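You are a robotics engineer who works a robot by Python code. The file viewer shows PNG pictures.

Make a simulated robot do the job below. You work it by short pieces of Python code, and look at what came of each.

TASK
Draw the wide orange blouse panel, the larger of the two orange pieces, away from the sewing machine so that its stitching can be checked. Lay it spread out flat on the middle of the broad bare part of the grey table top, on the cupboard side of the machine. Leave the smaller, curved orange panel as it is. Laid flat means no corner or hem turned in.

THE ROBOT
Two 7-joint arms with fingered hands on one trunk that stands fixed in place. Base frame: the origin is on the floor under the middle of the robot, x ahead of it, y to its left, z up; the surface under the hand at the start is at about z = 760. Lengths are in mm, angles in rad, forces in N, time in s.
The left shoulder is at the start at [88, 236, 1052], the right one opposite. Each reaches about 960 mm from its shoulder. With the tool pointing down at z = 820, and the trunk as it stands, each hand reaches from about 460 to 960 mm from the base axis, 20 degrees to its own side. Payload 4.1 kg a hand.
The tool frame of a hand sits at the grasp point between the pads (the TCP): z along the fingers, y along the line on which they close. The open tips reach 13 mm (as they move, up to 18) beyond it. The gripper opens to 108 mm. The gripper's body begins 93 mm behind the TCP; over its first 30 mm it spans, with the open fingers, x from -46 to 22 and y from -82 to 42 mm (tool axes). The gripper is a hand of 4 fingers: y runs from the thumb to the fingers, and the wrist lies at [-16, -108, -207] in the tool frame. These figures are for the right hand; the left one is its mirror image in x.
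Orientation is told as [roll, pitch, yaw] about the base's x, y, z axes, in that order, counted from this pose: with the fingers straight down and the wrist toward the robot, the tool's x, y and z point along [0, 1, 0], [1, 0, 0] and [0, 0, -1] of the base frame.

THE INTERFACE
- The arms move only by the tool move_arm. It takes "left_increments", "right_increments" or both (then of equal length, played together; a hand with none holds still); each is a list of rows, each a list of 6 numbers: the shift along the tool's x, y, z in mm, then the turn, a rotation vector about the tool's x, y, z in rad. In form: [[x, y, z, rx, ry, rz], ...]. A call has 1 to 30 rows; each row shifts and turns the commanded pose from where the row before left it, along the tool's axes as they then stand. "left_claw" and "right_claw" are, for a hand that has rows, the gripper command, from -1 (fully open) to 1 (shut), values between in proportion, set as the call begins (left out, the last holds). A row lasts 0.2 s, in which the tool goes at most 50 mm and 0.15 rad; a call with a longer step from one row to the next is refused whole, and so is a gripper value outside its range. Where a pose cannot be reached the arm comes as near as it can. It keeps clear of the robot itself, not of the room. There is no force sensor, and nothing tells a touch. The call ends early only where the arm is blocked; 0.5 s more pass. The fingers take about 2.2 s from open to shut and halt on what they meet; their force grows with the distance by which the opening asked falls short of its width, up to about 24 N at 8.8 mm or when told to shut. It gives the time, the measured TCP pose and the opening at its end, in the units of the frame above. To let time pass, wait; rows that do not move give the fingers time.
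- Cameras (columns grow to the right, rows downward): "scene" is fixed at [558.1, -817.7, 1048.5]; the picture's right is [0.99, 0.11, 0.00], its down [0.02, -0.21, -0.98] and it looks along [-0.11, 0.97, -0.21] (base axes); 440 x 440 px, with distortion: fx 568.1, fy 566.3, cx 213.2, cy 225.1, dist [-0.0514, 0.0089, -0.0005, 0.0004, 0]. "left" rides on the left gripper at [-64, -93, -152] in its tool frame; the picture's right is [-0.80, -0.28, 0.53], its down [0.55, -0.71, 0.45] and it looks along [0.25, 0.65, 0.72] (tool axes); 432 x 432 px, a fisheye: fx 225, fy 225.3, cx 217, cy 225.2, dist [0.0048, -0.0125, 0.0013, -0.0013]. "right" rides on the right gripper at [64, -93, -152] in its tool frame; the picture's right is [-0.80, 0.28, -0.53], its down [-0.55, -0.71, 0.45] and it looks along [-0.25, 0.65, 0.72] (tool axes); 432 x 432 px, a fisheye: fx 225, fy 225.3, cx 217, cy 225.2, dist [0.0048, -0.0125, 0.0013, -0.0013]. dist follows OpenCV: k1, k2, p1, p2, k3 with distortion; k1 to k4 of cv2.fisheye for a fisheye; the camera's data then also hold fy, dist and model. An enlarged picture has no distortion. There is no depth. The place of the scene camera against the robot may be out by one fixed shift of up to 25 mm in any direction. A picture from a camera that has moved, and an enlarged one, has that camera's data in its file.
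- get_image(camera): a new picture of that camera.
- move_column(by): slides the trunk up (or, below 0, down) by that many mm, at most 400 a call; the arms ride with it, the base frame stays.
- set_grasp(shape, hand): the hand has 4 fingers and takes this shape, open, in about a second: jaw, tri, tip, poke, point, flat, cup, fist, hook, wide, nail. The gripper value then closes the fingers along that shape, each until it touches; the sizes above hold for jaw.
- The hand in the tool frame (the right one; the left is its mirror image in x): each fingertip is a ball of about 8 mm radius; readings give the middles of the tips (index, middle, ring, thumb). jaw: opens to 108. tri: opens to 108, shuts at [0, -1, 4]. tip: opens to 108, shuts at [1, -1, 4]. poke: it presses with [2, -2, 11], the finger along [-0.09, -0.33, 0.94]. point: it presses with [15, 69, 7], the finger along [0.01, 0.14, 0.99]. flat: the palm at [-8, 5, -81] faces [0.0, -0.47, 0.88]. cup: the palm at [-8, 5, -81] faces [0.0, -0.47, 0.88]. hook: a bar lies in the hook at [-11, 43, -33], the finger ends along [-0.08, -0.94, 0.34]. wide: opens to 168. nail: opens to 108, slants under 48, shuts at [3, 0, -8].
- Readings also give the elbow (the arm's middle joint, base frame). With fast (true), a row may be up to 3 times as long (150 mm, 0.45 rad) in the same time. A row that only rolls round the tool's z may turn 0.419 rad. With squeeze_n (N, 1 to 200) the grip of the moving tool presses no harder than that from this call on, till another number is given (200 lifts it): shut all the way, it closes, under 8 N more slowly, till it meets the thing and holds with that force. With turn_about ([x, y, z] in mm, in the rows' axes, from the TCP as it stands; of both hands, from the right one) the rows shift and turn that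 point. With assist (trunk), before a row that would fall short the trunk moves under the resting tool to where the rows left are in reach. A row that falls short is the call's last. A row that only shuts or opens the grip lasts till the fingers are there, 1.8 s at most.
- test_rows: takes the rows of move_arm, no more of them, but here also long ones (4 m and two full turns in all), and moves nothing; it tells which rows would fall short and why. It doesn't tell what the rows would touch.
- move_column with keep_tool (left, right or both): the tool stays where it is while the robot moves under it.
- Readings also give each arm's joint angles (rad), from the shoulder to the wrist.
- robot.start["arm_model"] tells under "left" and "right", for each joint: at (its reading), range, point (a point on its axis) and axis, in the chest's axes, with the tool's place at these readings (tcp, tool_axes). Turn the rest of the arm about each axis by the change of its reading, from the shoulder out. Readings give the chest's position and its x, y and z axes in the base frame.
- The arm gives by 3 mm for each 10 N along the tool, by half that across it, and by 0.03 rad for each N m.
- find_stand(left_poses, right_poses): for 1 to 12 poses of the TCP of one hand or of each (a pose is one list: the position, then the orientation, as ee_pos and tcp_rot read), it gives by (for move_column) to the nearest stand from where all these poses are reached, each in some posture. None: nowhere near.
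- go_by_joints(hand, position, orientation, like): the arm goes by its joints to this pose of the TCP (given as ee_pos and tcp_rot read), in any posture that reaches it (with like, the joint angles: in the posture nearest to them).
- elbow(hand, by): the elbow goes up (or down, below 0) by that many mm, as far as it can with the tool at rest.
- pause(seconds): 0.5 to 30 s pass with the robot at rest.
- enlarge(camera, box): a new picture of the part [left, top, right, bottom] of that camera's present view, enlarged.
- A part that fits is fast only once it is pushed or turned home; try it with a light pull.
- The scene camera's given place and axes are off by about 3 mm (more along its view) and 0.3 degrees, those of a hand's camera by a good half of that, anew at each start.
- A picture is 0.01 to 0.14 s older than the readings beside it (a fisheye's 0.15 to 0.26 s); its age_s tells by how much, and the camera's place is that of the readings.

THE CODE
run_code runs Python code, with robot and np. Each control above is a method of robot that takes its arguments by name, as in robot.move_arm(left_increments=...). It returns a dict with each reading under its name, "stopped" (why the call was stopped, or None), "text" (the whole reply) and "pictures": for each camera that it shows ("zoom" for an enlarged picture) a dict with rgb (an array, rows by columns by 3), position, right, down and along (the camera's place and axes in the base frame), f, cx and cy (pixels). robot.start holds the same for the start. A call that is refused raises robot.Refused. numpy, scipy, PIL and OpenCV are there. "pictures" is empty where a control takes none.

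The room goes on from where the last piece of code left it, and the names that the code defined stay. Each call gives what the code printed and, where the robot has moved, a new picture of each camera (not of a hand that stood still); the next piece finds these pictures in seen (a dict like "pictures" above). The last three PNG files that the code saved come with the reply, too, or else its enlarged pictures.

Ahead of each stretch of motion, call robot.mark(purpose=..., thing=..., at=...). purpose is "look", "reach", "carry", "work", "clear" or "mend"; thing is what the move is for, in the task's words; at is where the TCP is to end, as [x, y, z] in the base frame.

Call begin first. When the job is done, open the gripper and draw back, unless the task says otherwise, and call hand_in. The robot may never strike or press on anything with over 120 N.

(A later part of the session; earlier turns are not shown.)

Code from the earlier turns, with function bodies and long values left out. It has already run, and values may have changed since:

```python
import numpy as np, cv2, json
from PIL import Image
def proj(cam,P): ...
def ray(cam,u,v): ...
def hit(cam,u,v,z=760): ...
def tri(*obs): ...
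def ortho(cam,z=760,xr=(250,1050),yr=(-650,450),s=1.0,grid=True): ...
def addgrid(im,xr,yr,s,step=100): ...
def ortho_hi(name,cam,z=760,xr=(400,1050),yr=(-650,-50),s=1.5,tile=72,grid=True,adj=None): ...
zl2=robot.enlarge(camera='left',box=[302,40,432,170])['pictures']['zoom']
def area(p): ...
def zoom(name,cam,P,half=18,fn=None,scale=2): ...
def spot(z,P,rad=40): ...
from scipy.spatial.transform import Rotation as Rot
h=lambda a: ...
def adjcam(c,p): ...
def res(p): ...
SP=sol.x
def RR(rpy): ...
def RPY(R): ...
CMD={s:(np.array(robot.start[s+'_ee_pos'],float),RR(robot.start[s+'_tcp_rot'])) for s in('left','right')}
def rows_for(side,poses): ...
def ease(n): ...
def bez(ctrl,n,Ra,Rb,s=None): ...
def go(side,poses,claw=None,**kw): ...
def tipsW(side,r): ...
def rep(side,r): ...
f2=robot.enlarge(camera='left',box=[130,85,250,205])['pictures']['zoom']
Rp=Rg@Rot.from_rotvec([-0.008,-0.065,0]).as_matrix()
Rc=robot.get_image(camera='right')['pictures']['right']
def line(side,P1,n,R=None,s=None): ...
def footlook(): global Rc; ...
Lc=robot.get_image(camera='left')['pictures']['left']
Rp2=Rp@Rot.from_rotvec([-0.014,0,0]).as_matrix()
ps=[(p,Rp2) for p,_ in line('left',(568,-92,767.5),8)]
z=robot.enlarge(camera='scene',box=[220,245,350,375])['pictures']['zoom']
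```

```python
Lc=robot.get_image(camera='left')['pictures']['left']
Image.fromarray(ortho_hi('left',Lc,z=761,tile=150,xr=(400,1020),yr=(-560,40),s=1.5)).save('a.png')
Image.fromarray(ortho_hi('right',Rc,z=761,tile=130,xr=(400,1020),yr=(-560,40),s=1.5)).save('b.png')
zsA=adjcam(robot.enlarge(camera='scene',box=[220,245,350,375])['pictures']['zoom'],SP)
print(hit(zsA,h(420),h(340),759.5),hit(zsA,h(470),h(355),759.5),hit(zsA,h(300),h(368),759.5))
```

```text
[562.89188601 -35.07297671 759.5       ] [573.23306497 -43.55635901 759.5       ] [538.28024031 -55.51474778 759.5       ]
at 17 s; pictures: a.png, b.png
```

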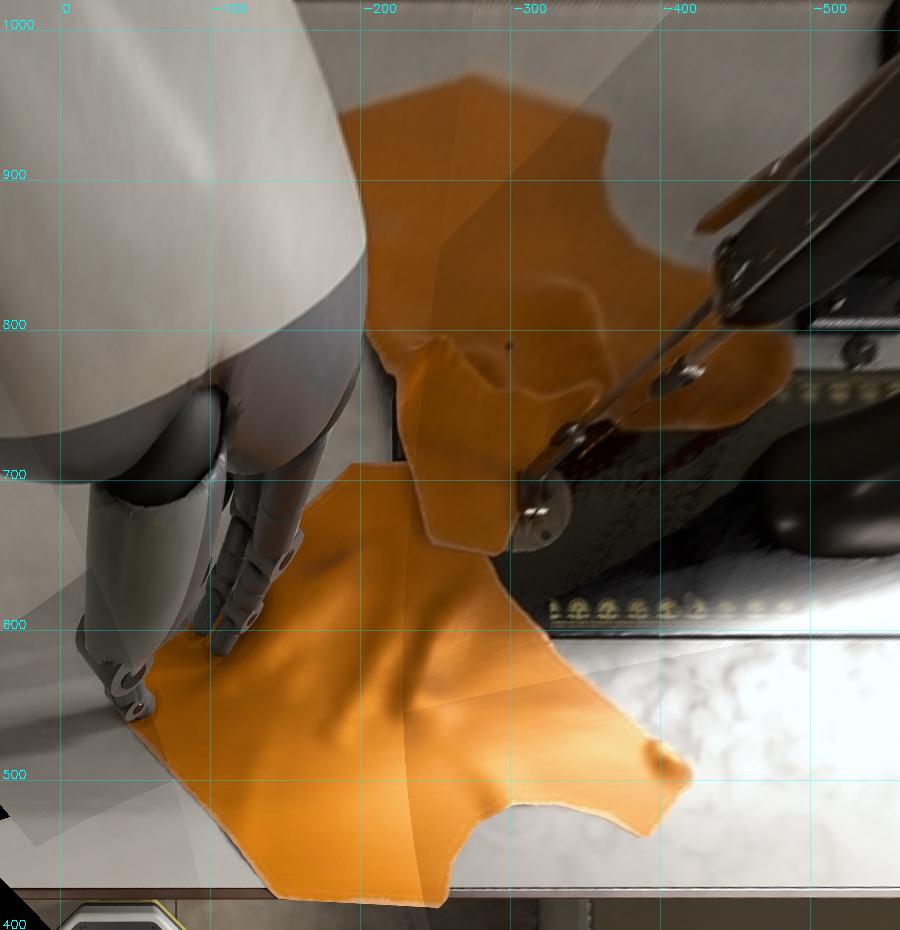

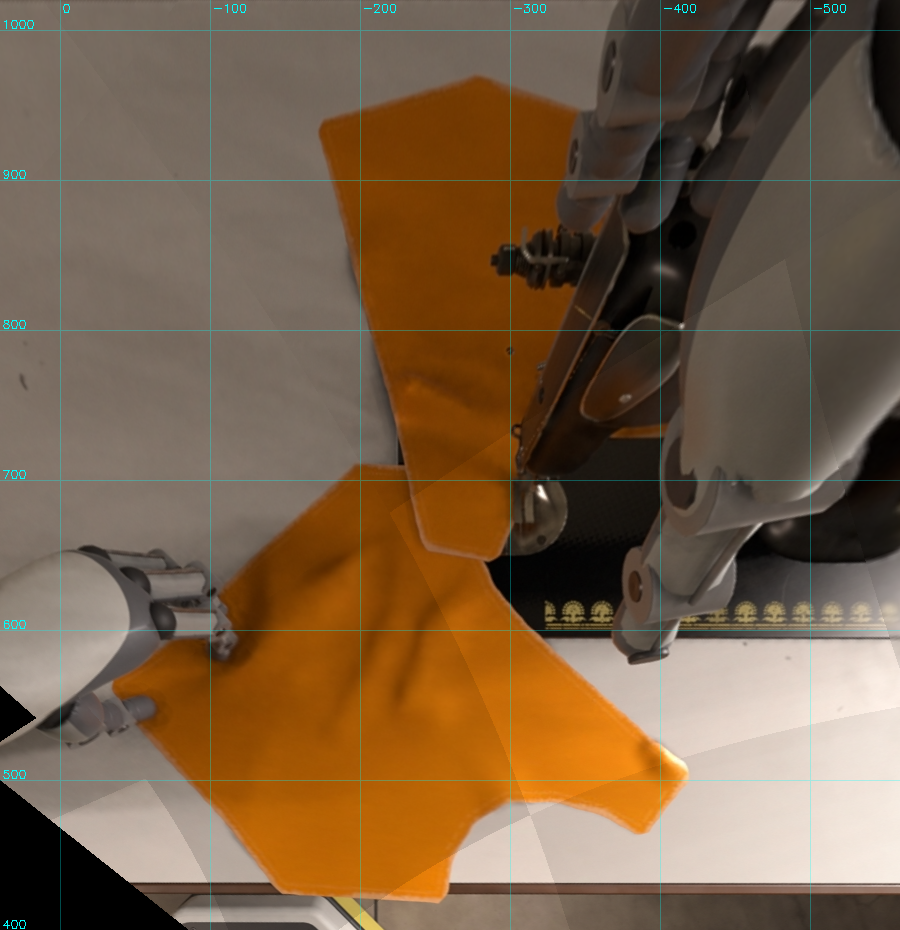

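```python
near=[(563,-34),(711,-196),(708,-255),(646,-283),(620,-297),(570,-350),(505,-418),(464,-389),(484,-340),(486,-295),(465,-267),(419,-256),(425,-148)]
far=[(936,-172),(971,-276),(940,-367),(905,-362),(875,-370),(852,-395),(838,-435),(800,-478),(770,-487),(735,-450),(731,-370),(700,-315),(646,-287),(654,-243),(780,-212)]
print(area(near),area(far))
for p in (near,far):
    rr=cv2.minAreaRect(np.array(p,np.float32));print(rr,cv2.contourArea(cv2.convexHull(np.array(p,np.float32))))
zz=robot.enlarge(camera='left',box=[120,70,260,210])['pictures']['zoom'];Image.fromarray(zz['rgb']).resize((864,864),Image.LANCZOS).save('a.png')
```

```text
(np.float64(61788.0), np.float64(554.3331687922142), np.float64(-214.2943370881077)) (np.float64(56465.5), np.float64(818.6228080273205), np.float64(-308.42141661722644))
((534.2999877929688, -228.1000213623047), (313.3456726074219, 262.7303466796875), 39.559669494628906) 69252.0
((824.09033203125, -327.82537841796875), (311.5331726074219, 269.293701171875), 18.600067138671875) 64310.5
at 17 s; pictures: a.png
```

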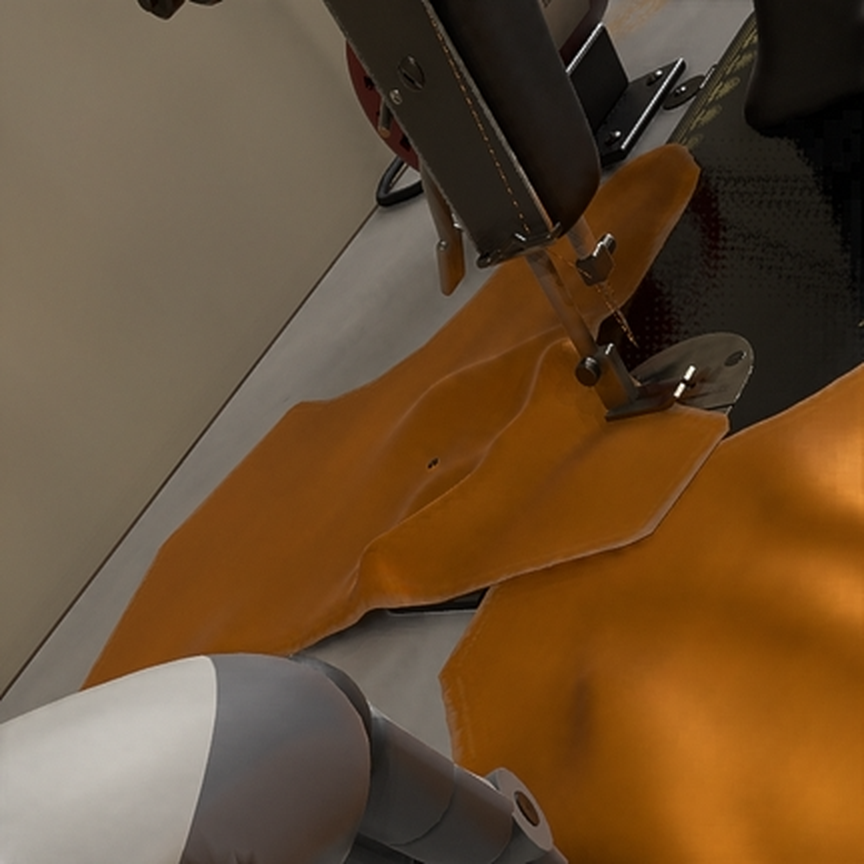

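```python
Rq=RR([0,0,-0.80])@Rot.from_rotvec([-0.018,-0.025,0]).as_matrix()
P0,Ra=CMD['left'];P1=np.array([602,-129.5,768.5])
fr=[0.0,0.08,0.3,0.58,0.82,0.96,1,1,1,1]; zs_=[779,789,794,795,792,785,777,772,769.5,768.5]
w=Rot.from_matrix(Ra.T@Rq).as_rotvec()
ps=[(np.r_[(P0+(P1-P0)*f)[:2],z],Ra@Rot.from_rotvec(w*f).as_matrix()) for f,z in zip(fr,zs_)]
robot.mark(purpose='reach',thing='wide orange blouse panel',at=P1.tolist())
r=go('left',ps,claw=-1)
```

```text
t 19.5 stopped None pos [600.9, -127.5, 770.7] err [-1.1  2.   2.2] rot [-0.022, -0.02, -0.795] cmd [-0.025 -0.018 -0.8  ] gap 103.0
 tips tool [[-9.7, 61.4, 3.8], [9.8, 61.7, 4.8], [26.4, 61.7, 0.5], [7.6, -60.8, 2.0]] 
 tips base [[637.0, -178.2, 768.3], [651.1, -164.8, 766.9], [662.9, -153.1, 770.9], [563.8, -78.8, 767.3]]
at 20 s; pictures: scene, left
```

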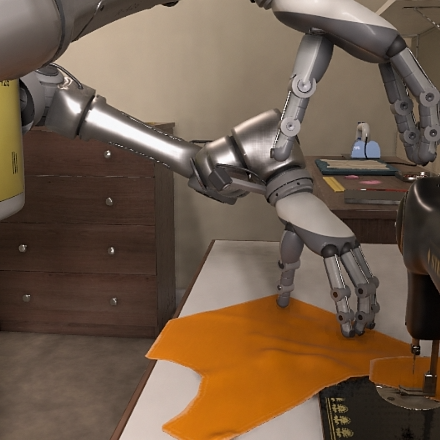

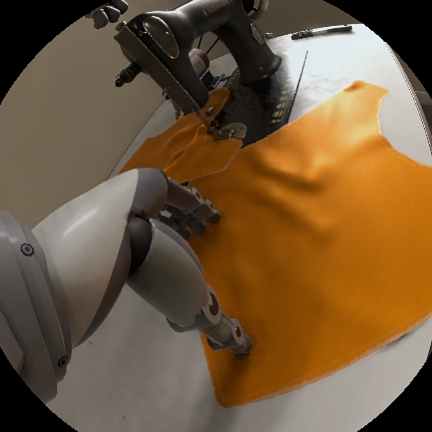

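```python
robot.mark(purpose='carry',thing='wide orange blouse panel',at=[778,135,767])
P0=CMD['left'][0].copy();P0[2]=766.5
ps=[(P0,Rq)]+bez([P0,P0+(1,35,0),P0+(10,65,0)],9,Rq,Rq)
r=go('left',ps)
Rc=robot.get_image(camera='right')['pictures']['right']
Image.fromarray(ortho_hi('right',Rc,z=760,tile=130,xr=(400,1020),yr=(-500,100),s=1.5)).save('b.png')
```

```text
t 22.0 stopped None pos [611.3, -64.4, 772.3] err [-0.7  0.1  5.8] rot [-0.02, -0.022, -0.797] cmd [-0.025 -0.018 -0.8  ] gap 101.0
 tips tool [[-9.7, 61.4, 3.8], [9.8, 61.7, 4.8], [26.4, 61.7, 0.5], [7.3, -56.9, 2.2]] 
 tips base [[647.3, -115.2, 770.0], [661.4, -101.8, 768.7], [673.3, -90.1, 772.6], [576.8, -18.7, 768.7]]
at 24 s; pictures: scene, left, b.png
```

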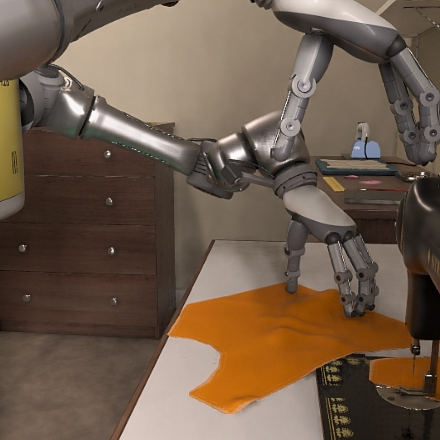

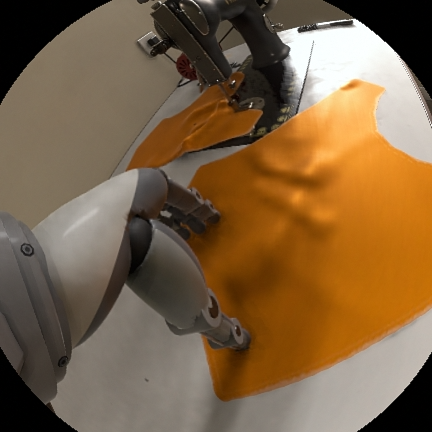

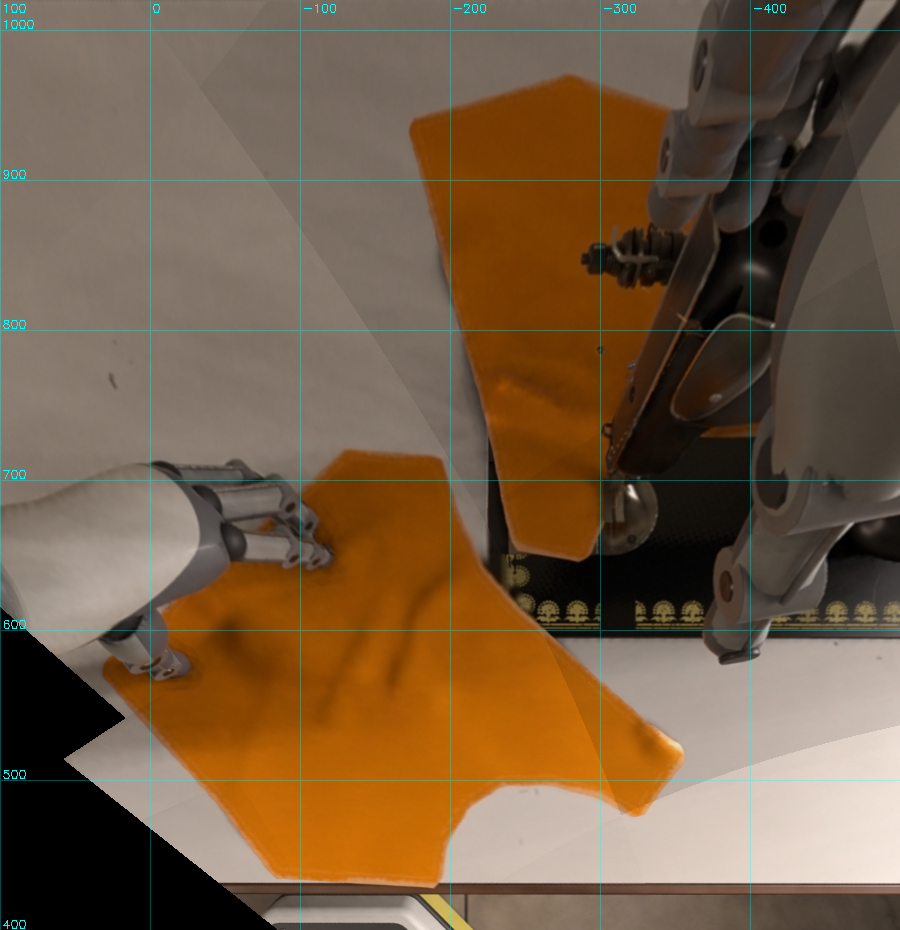

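```python
P0=CMD['left'][0].copy()
P1=P0+(164,199,0.5)
robot.mark(purpose='carry',thing='wide orange blouse panel',at=P1.round().tolist())
ps=bez([P0,P0+(22,75,0.5),P1],24,Rq,Rq)
print(robot.test_rows(left_increments=rows_for('left',ps))['text'])
r=go('left',ps)
Rc=robot.get_image(camera='right')['pictures']['right']
Lc=robot.get_image(camera='left')['pictures']['left']
Image.fromarray(ortho_hi('left',Lc,z=760,tile=150,xr=(400,1050),yr=(-400,330),s=1.25)).save('a.png')
Image.fromarray(ortho_hi('right',Rc,z=760,tile=130,xr=(400,1050),yr=(-400,330),s=1.25)).save('b.png')
```

```text
every row is in reach
left fingertips at the last pose, as now bent (base frame): [[811.0, 85.0, 765.0], [825.0, 98.0, 765.0], [837.0, 110.0, 768.0], [740.0, 181.0, 765.0]]
t 29.4 stopped None pos [774.2, 135.0, 772.2] err [-1.8  0.5  5.2] rot [-0.021, -0.02, -0.796] cmd [-0.025 -0.018 -0.8  ] gap 101.6
 tips tool [[-9.7, 61.4, 3.8], [9.8, 61.7, 4.8], [26.4, 61.7, 0.5], [7.3, -56.9, 2.2]] 
 tips base [[810.2, 84.2, 769.8], [824.4, 97.6, 768.4], [836.2, 109.4, 772.4], [739.6, 180.7, 768.7]]
at 33 s; pictures: scene, left, a.png, b.png
```

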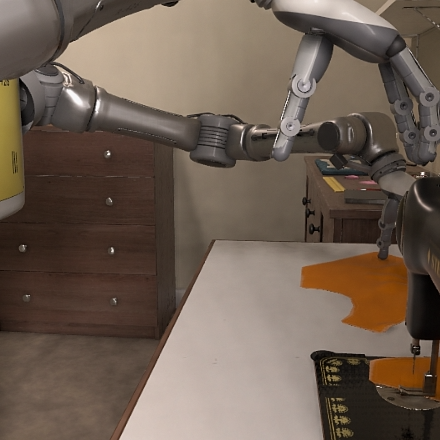

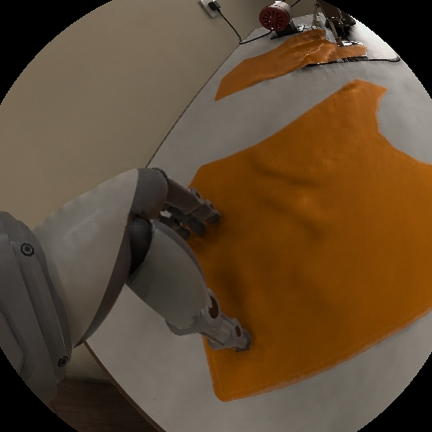

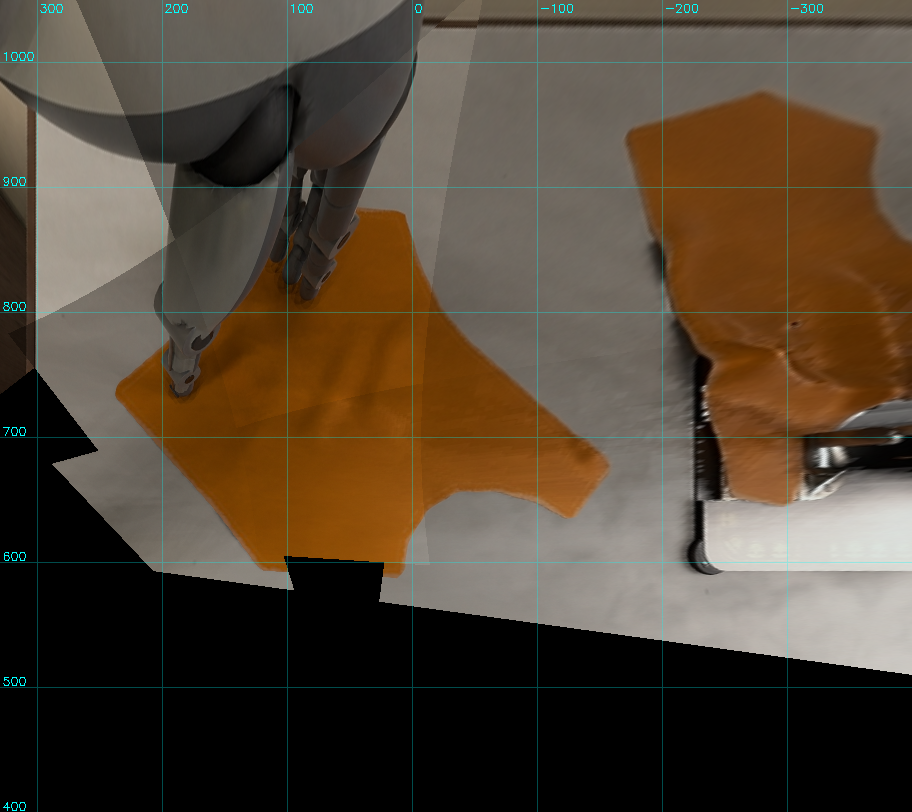

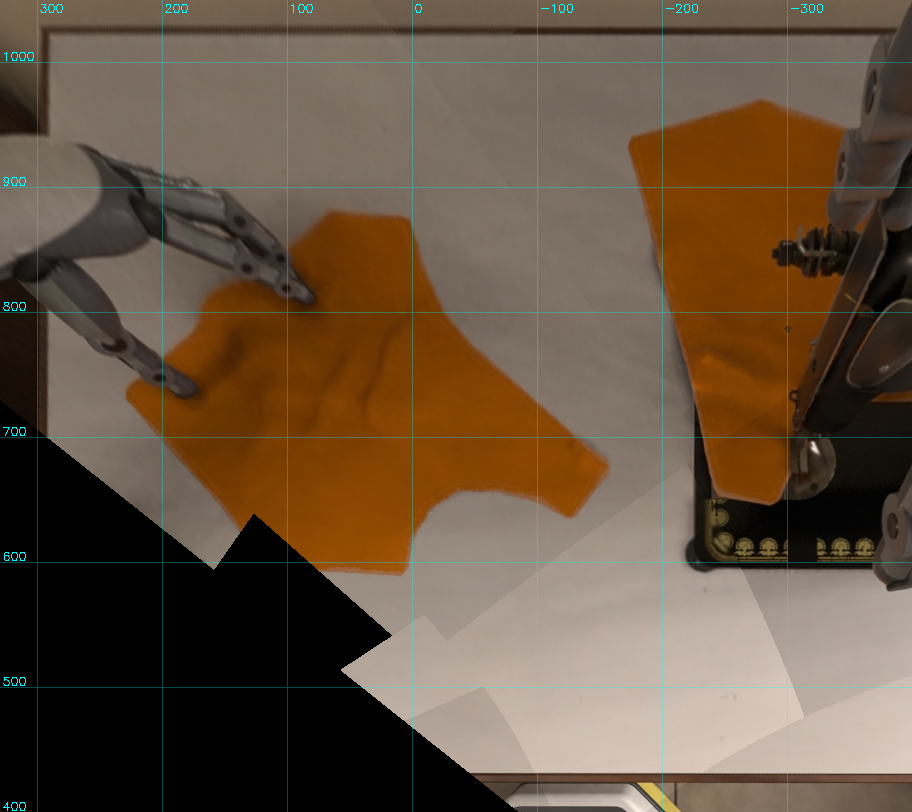

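```python
P0=CMD['left'][0].copy()
P1=P0+(-25,-5,85)
robot.mark(purpose='clear',thing='wide orange blouse panel',at=P1.round().tolist())
r=go('left',bez([P0,P0+(0,0,55),P1],7,Rq,RR([0,0,-0.80])))
Rc=robot.get_image(camera='right')['pictures']['right']
Lc=robot.get_image(camera='left')['pictures']['left']
Image.fromarray(ortho_hi('left',Lc,z=760,tile=150,xr=(400,1050),yr=(-560,330),s=1.1)).save('a.png')
Image.fromarray(ortho_hi('right',Rc,z=760,tile=130,xr=(400,1050),yr=(-560,330),s=1.1)).save('b.png')
z=robot.enlarge(camera='scene',box=[290,225,420,355])['pictures']['zoom'];Image.fromarray(z['rgb']).resize((880,880),Image.LANCZOS).save('c.png')
```

```text
t 34.7 stopped None pos [751.0, 131.0, 853.5] err [0.  1.5 1.5] rot [0.005, -0.001, -0.795] cmd [ 0.   0.  -0.8] gap 106.9
 tips tool [[-9.7, 61.4, 3.8], [9.8, 61.7, 4.8], [26.4, 61.7, 0.5], [7.0, -60.9, 1.7]] 
 tips base [[787.1, 80.4, 849.7], [801.2, 93.8, 848.8], [813.1, 105.4, 853.2], [713.4, 179.4, 851.8]]
at 35 s; pictures: scene, left, a.png, b.png, c.png
```

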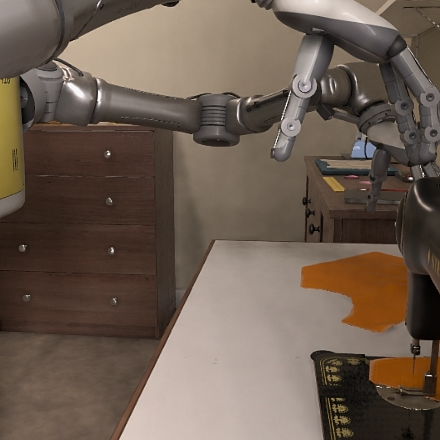

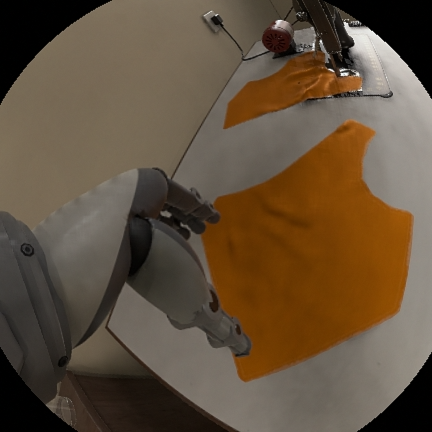

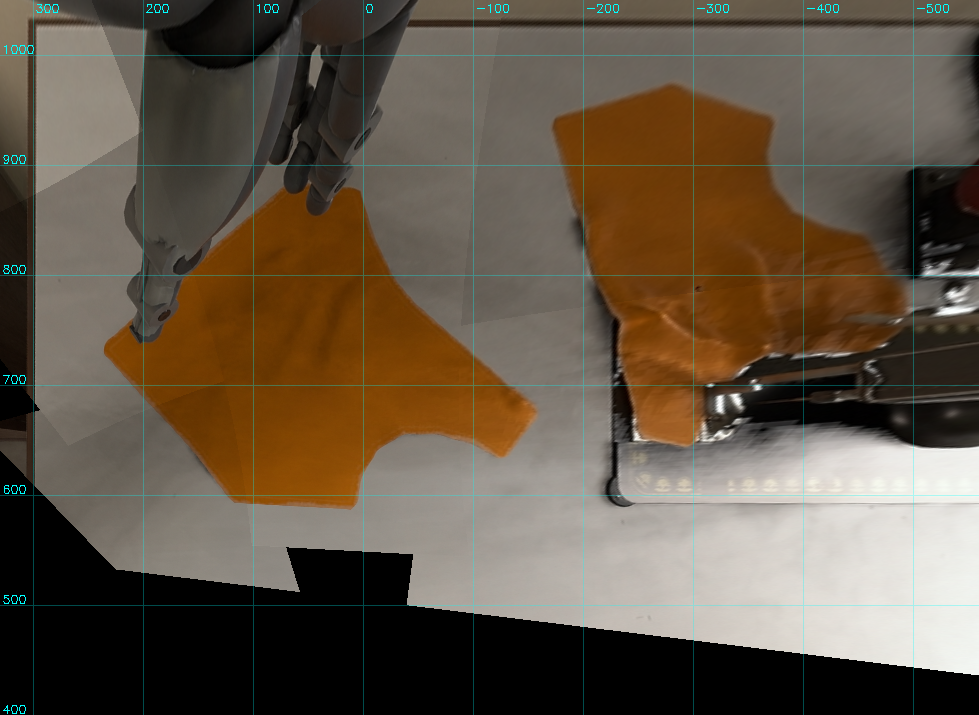

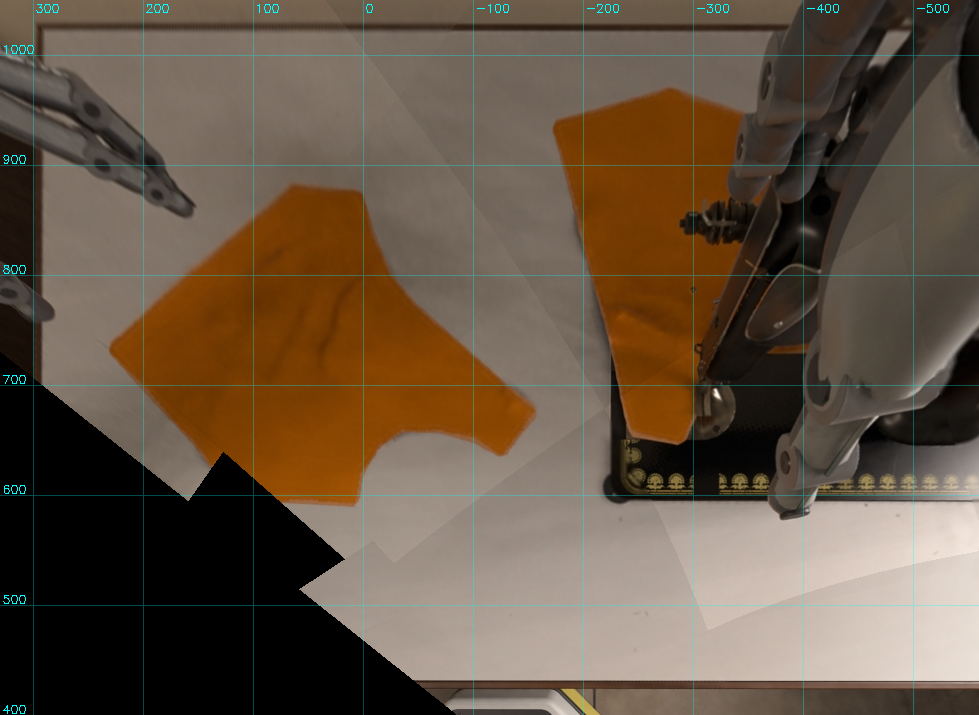

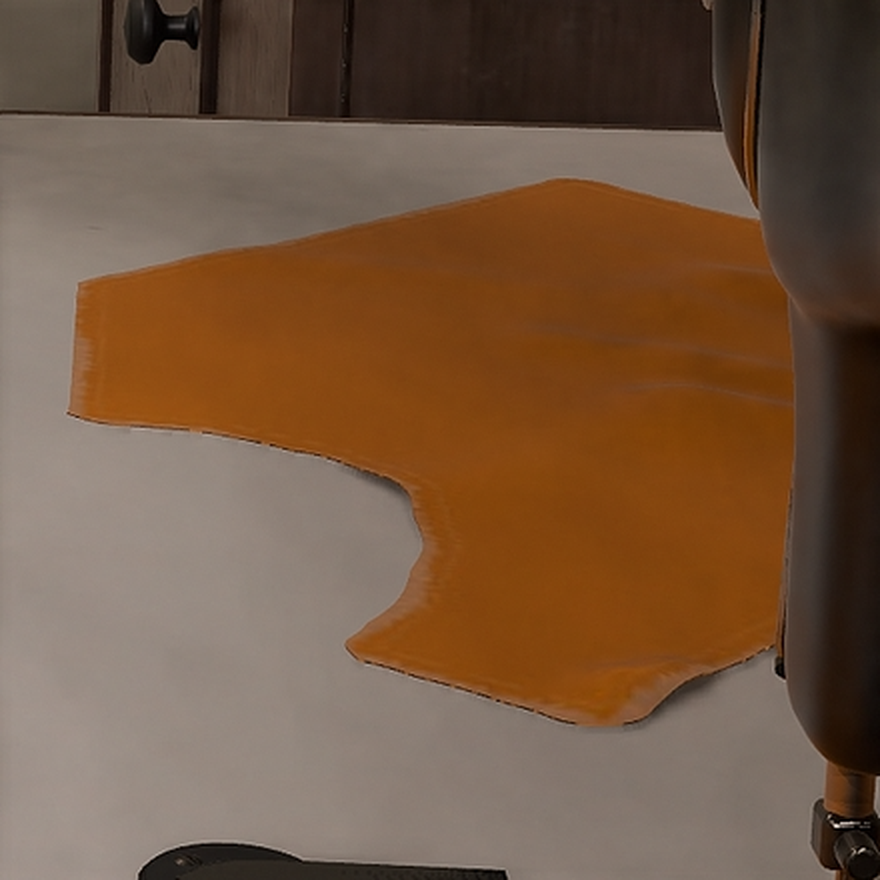

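```python
z=robot.enlarge(camera='scene',box=[360,305,410,345])['pictures']['zoom'];Image.fromarray(z['rgb']).resize((880,880),Image.LANCZOS).save('c.png')
def omask(im):
    hsv=cv2.cvtColor(im,cv2.COLOR_RGB2HSV);return ((hsv[...,0]>7)&(hsv[...,0]<22)&(hsv[...,1]>130)&(hsv[...,2]>55))
xr=(400,1050);yr=(-560,330)
ML=ortho_hi('left',Lc,z=760,tile=150,xr=xr,yr=yr,s=1,grid=False);MR=ortho_hi('right',Rc,z=760,tile=130,xr=xr,yr=yr,s=1,grid=False)
m=omask(ML)|omask(MR);m=cv2.morphologyEx(m.astype(np.uint8),cv2.MORPH_OPEN,np.ones((3,3)))
n,lab,st,cen=cv2.connectedComponentsWithStats(m)
for i in range(1,n):
    if st[i,4]>3000: print('area',st[i,4],'centroid',xr[1]-cen[i,1],yr[1]-cen[i,0],'x',xr[1]-st[i,1]-st[i,3],xr[1]-st[i,1],'y',yr[1]-st[i,0]-st[i,2],yr[1]-st[i,0])
# small panel: start outline against now
old=ortho(zl2,z=760,xr=(600,1020),yr=(-560,-140),s=2,grid=False); old2=ortho(f2,z=760,xr=(600,1020),yr=(-560,-140),s=2,grid=False)
new=ortho_hi('left',Lc,z=760,tile=75,xr=(600,1020),yr=(-560,-140),s=2)
for o,col in((old,(0,255,0)),(old2,(0,128,255))):
    cs,_=cv2.findContours(cv2.morphologyEx(omask(o).astype(np.uint8),cv2.MORPH_OPEN,np.ones((5,5))),cv2.RETR_EXTERNAL,cv2.CHAIN_APPROX_NONE);cv2.drawContours(new,cs,-1,col,1)
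Image.fromarray(new).save('a.png')
a0=np.array([(936,-170),(979,-272),(664,-283),(663,-327)],float);a1=np.array([(936,-173),(971,-277),(654,-243),(646,-287)],float)
c0,c1=a0.mean(0),a1.mean(0);H=(a0-c0).T@(a1-c1);th=np.arctan2(H[0,1]-H[1,0],H[0,0]+H[1,1]);R2=np.array([[np.cos(th),-np.sin(th)],[np.sin(th),np.cos(th)]])
T=lambda p:(np.array(p)-c0)@R2.T+c1
print(np.degrees(th),[ (p,(T(p)-p).round(1),np.linalg.norm(T(p)-p).round(1)) for p in [(838,-322),(815,-510),(663,-327),(765,-470)]])
```

```text
area 59402 centroid 818.8750883808626 -311.12460859903706 x 645 973 y -493 -172
area 64000 centroid 725.13490625 51.755093750000015 x 588 883 y -157 236
-8.190927543042477 [((838, -322), array([-17.4,  14.7]), np.float64(22.8)), ((815, -510), array([-44. ,  19.9]), np.float64(48.3)), ((663, -327), array([-16.4,  39.7]), np.float64(42.9)), ((765, -470), array([-37.8,  26.6]), np.float64(46.2))]
at 35 s; pictures: c.png, a.png
```

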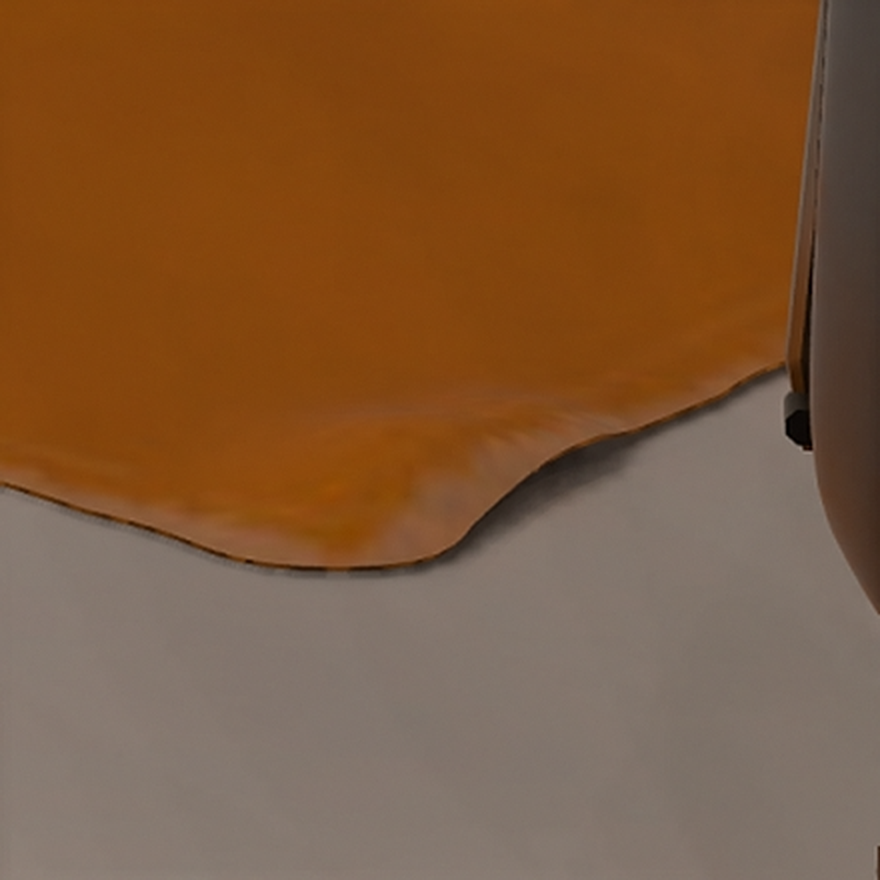

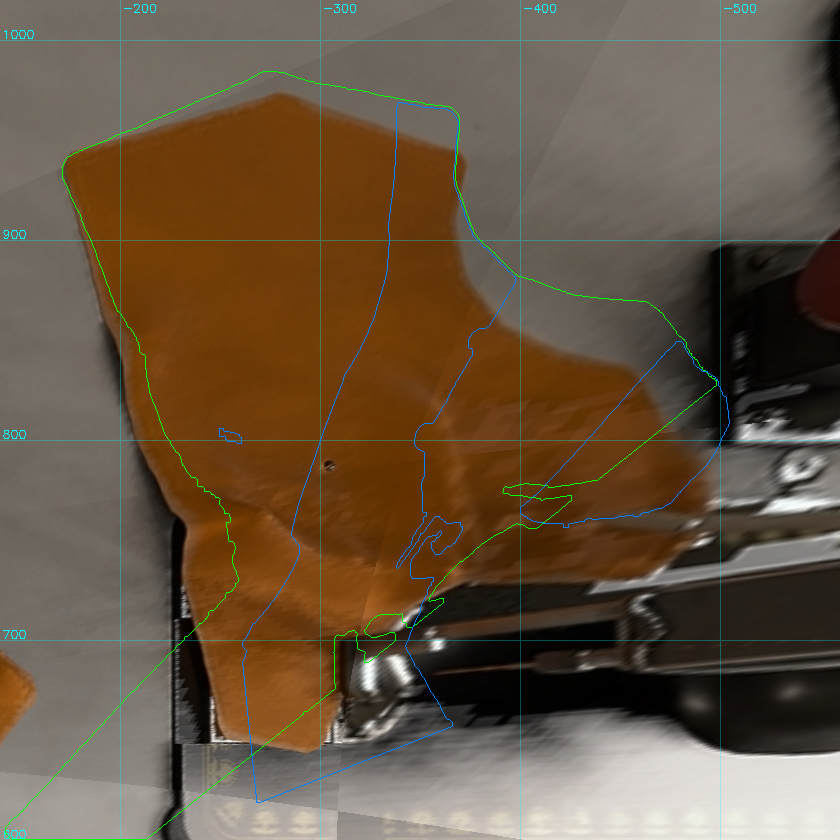

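```python
P0,Ra=CMD['left'];P1=np.array([650,190,960.])
robot.mark(purpose='clear',thing='wide orange blouse panel',at=P1.tolist())
r=go('left',bez([P0,P0+(-25,10,60),P1],8,Ra,RR([0,0,-0.6])))
Lc=robot.get_image(camera='left')['pictures']['left']
Image.fromarray(ortho_hi('left',Lc,z=760,tile=110,xr=(400,1050),yr=(-560,330),s=1.1)).save('a.png')
```

```text
t 37.1 stopped None pos [648.6, 191.1, 959.4] err [-1.4  1.1 -0.6] rot [-0.001, -0.003, -0.599] cmd [ 0.   0.  -0.6] gap 106.9
 tips tool [[-9.7, 61.4, 3.8], [9.8, 61.7, 4.8], [26.4, 61.7, 0.5], [7.0, -60.9, 1.7]] 
 tips base [[693.8, 148.5, 955.8], [705.1, 164.4, 954.8], [714.4, 178.1, 959.1], [602.3, 231.2, 957.5]]
at 37 s; pictures: scene, left, a.png
```

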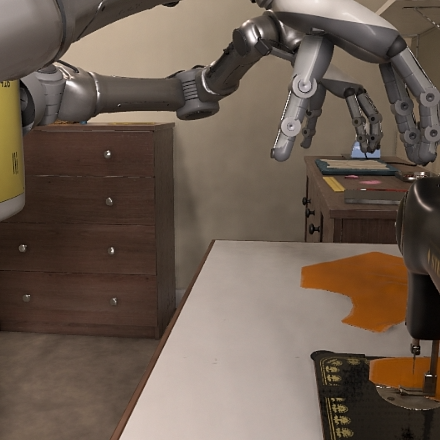

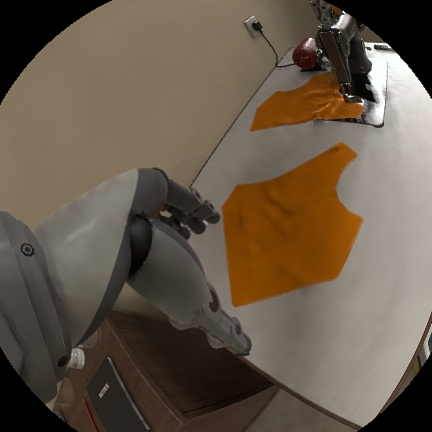

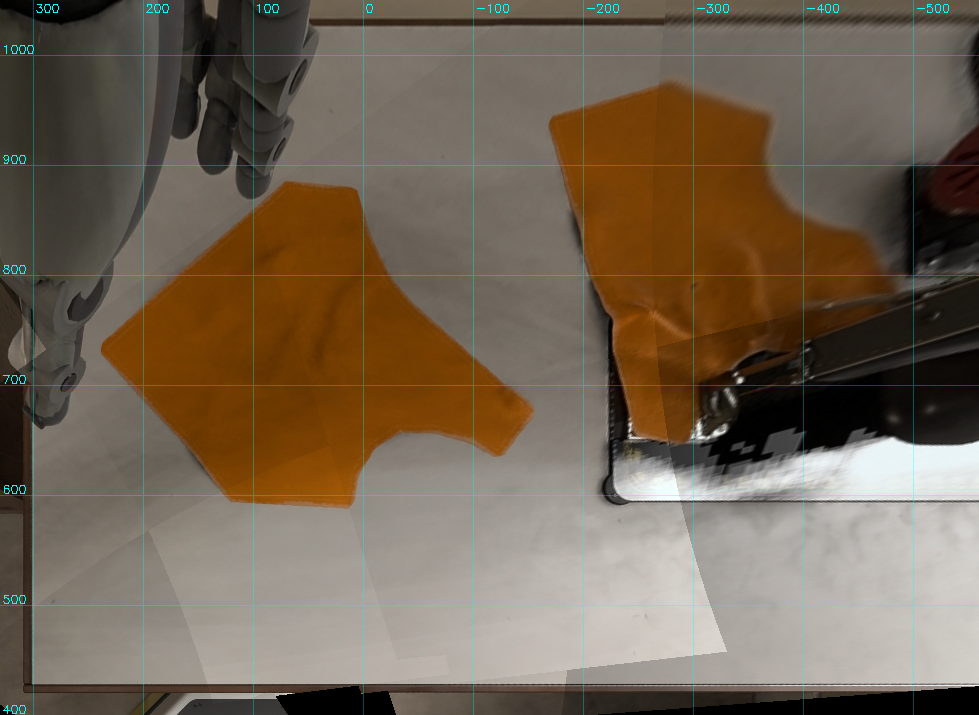

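Request:
hand_in()

```text
Handed in.
```

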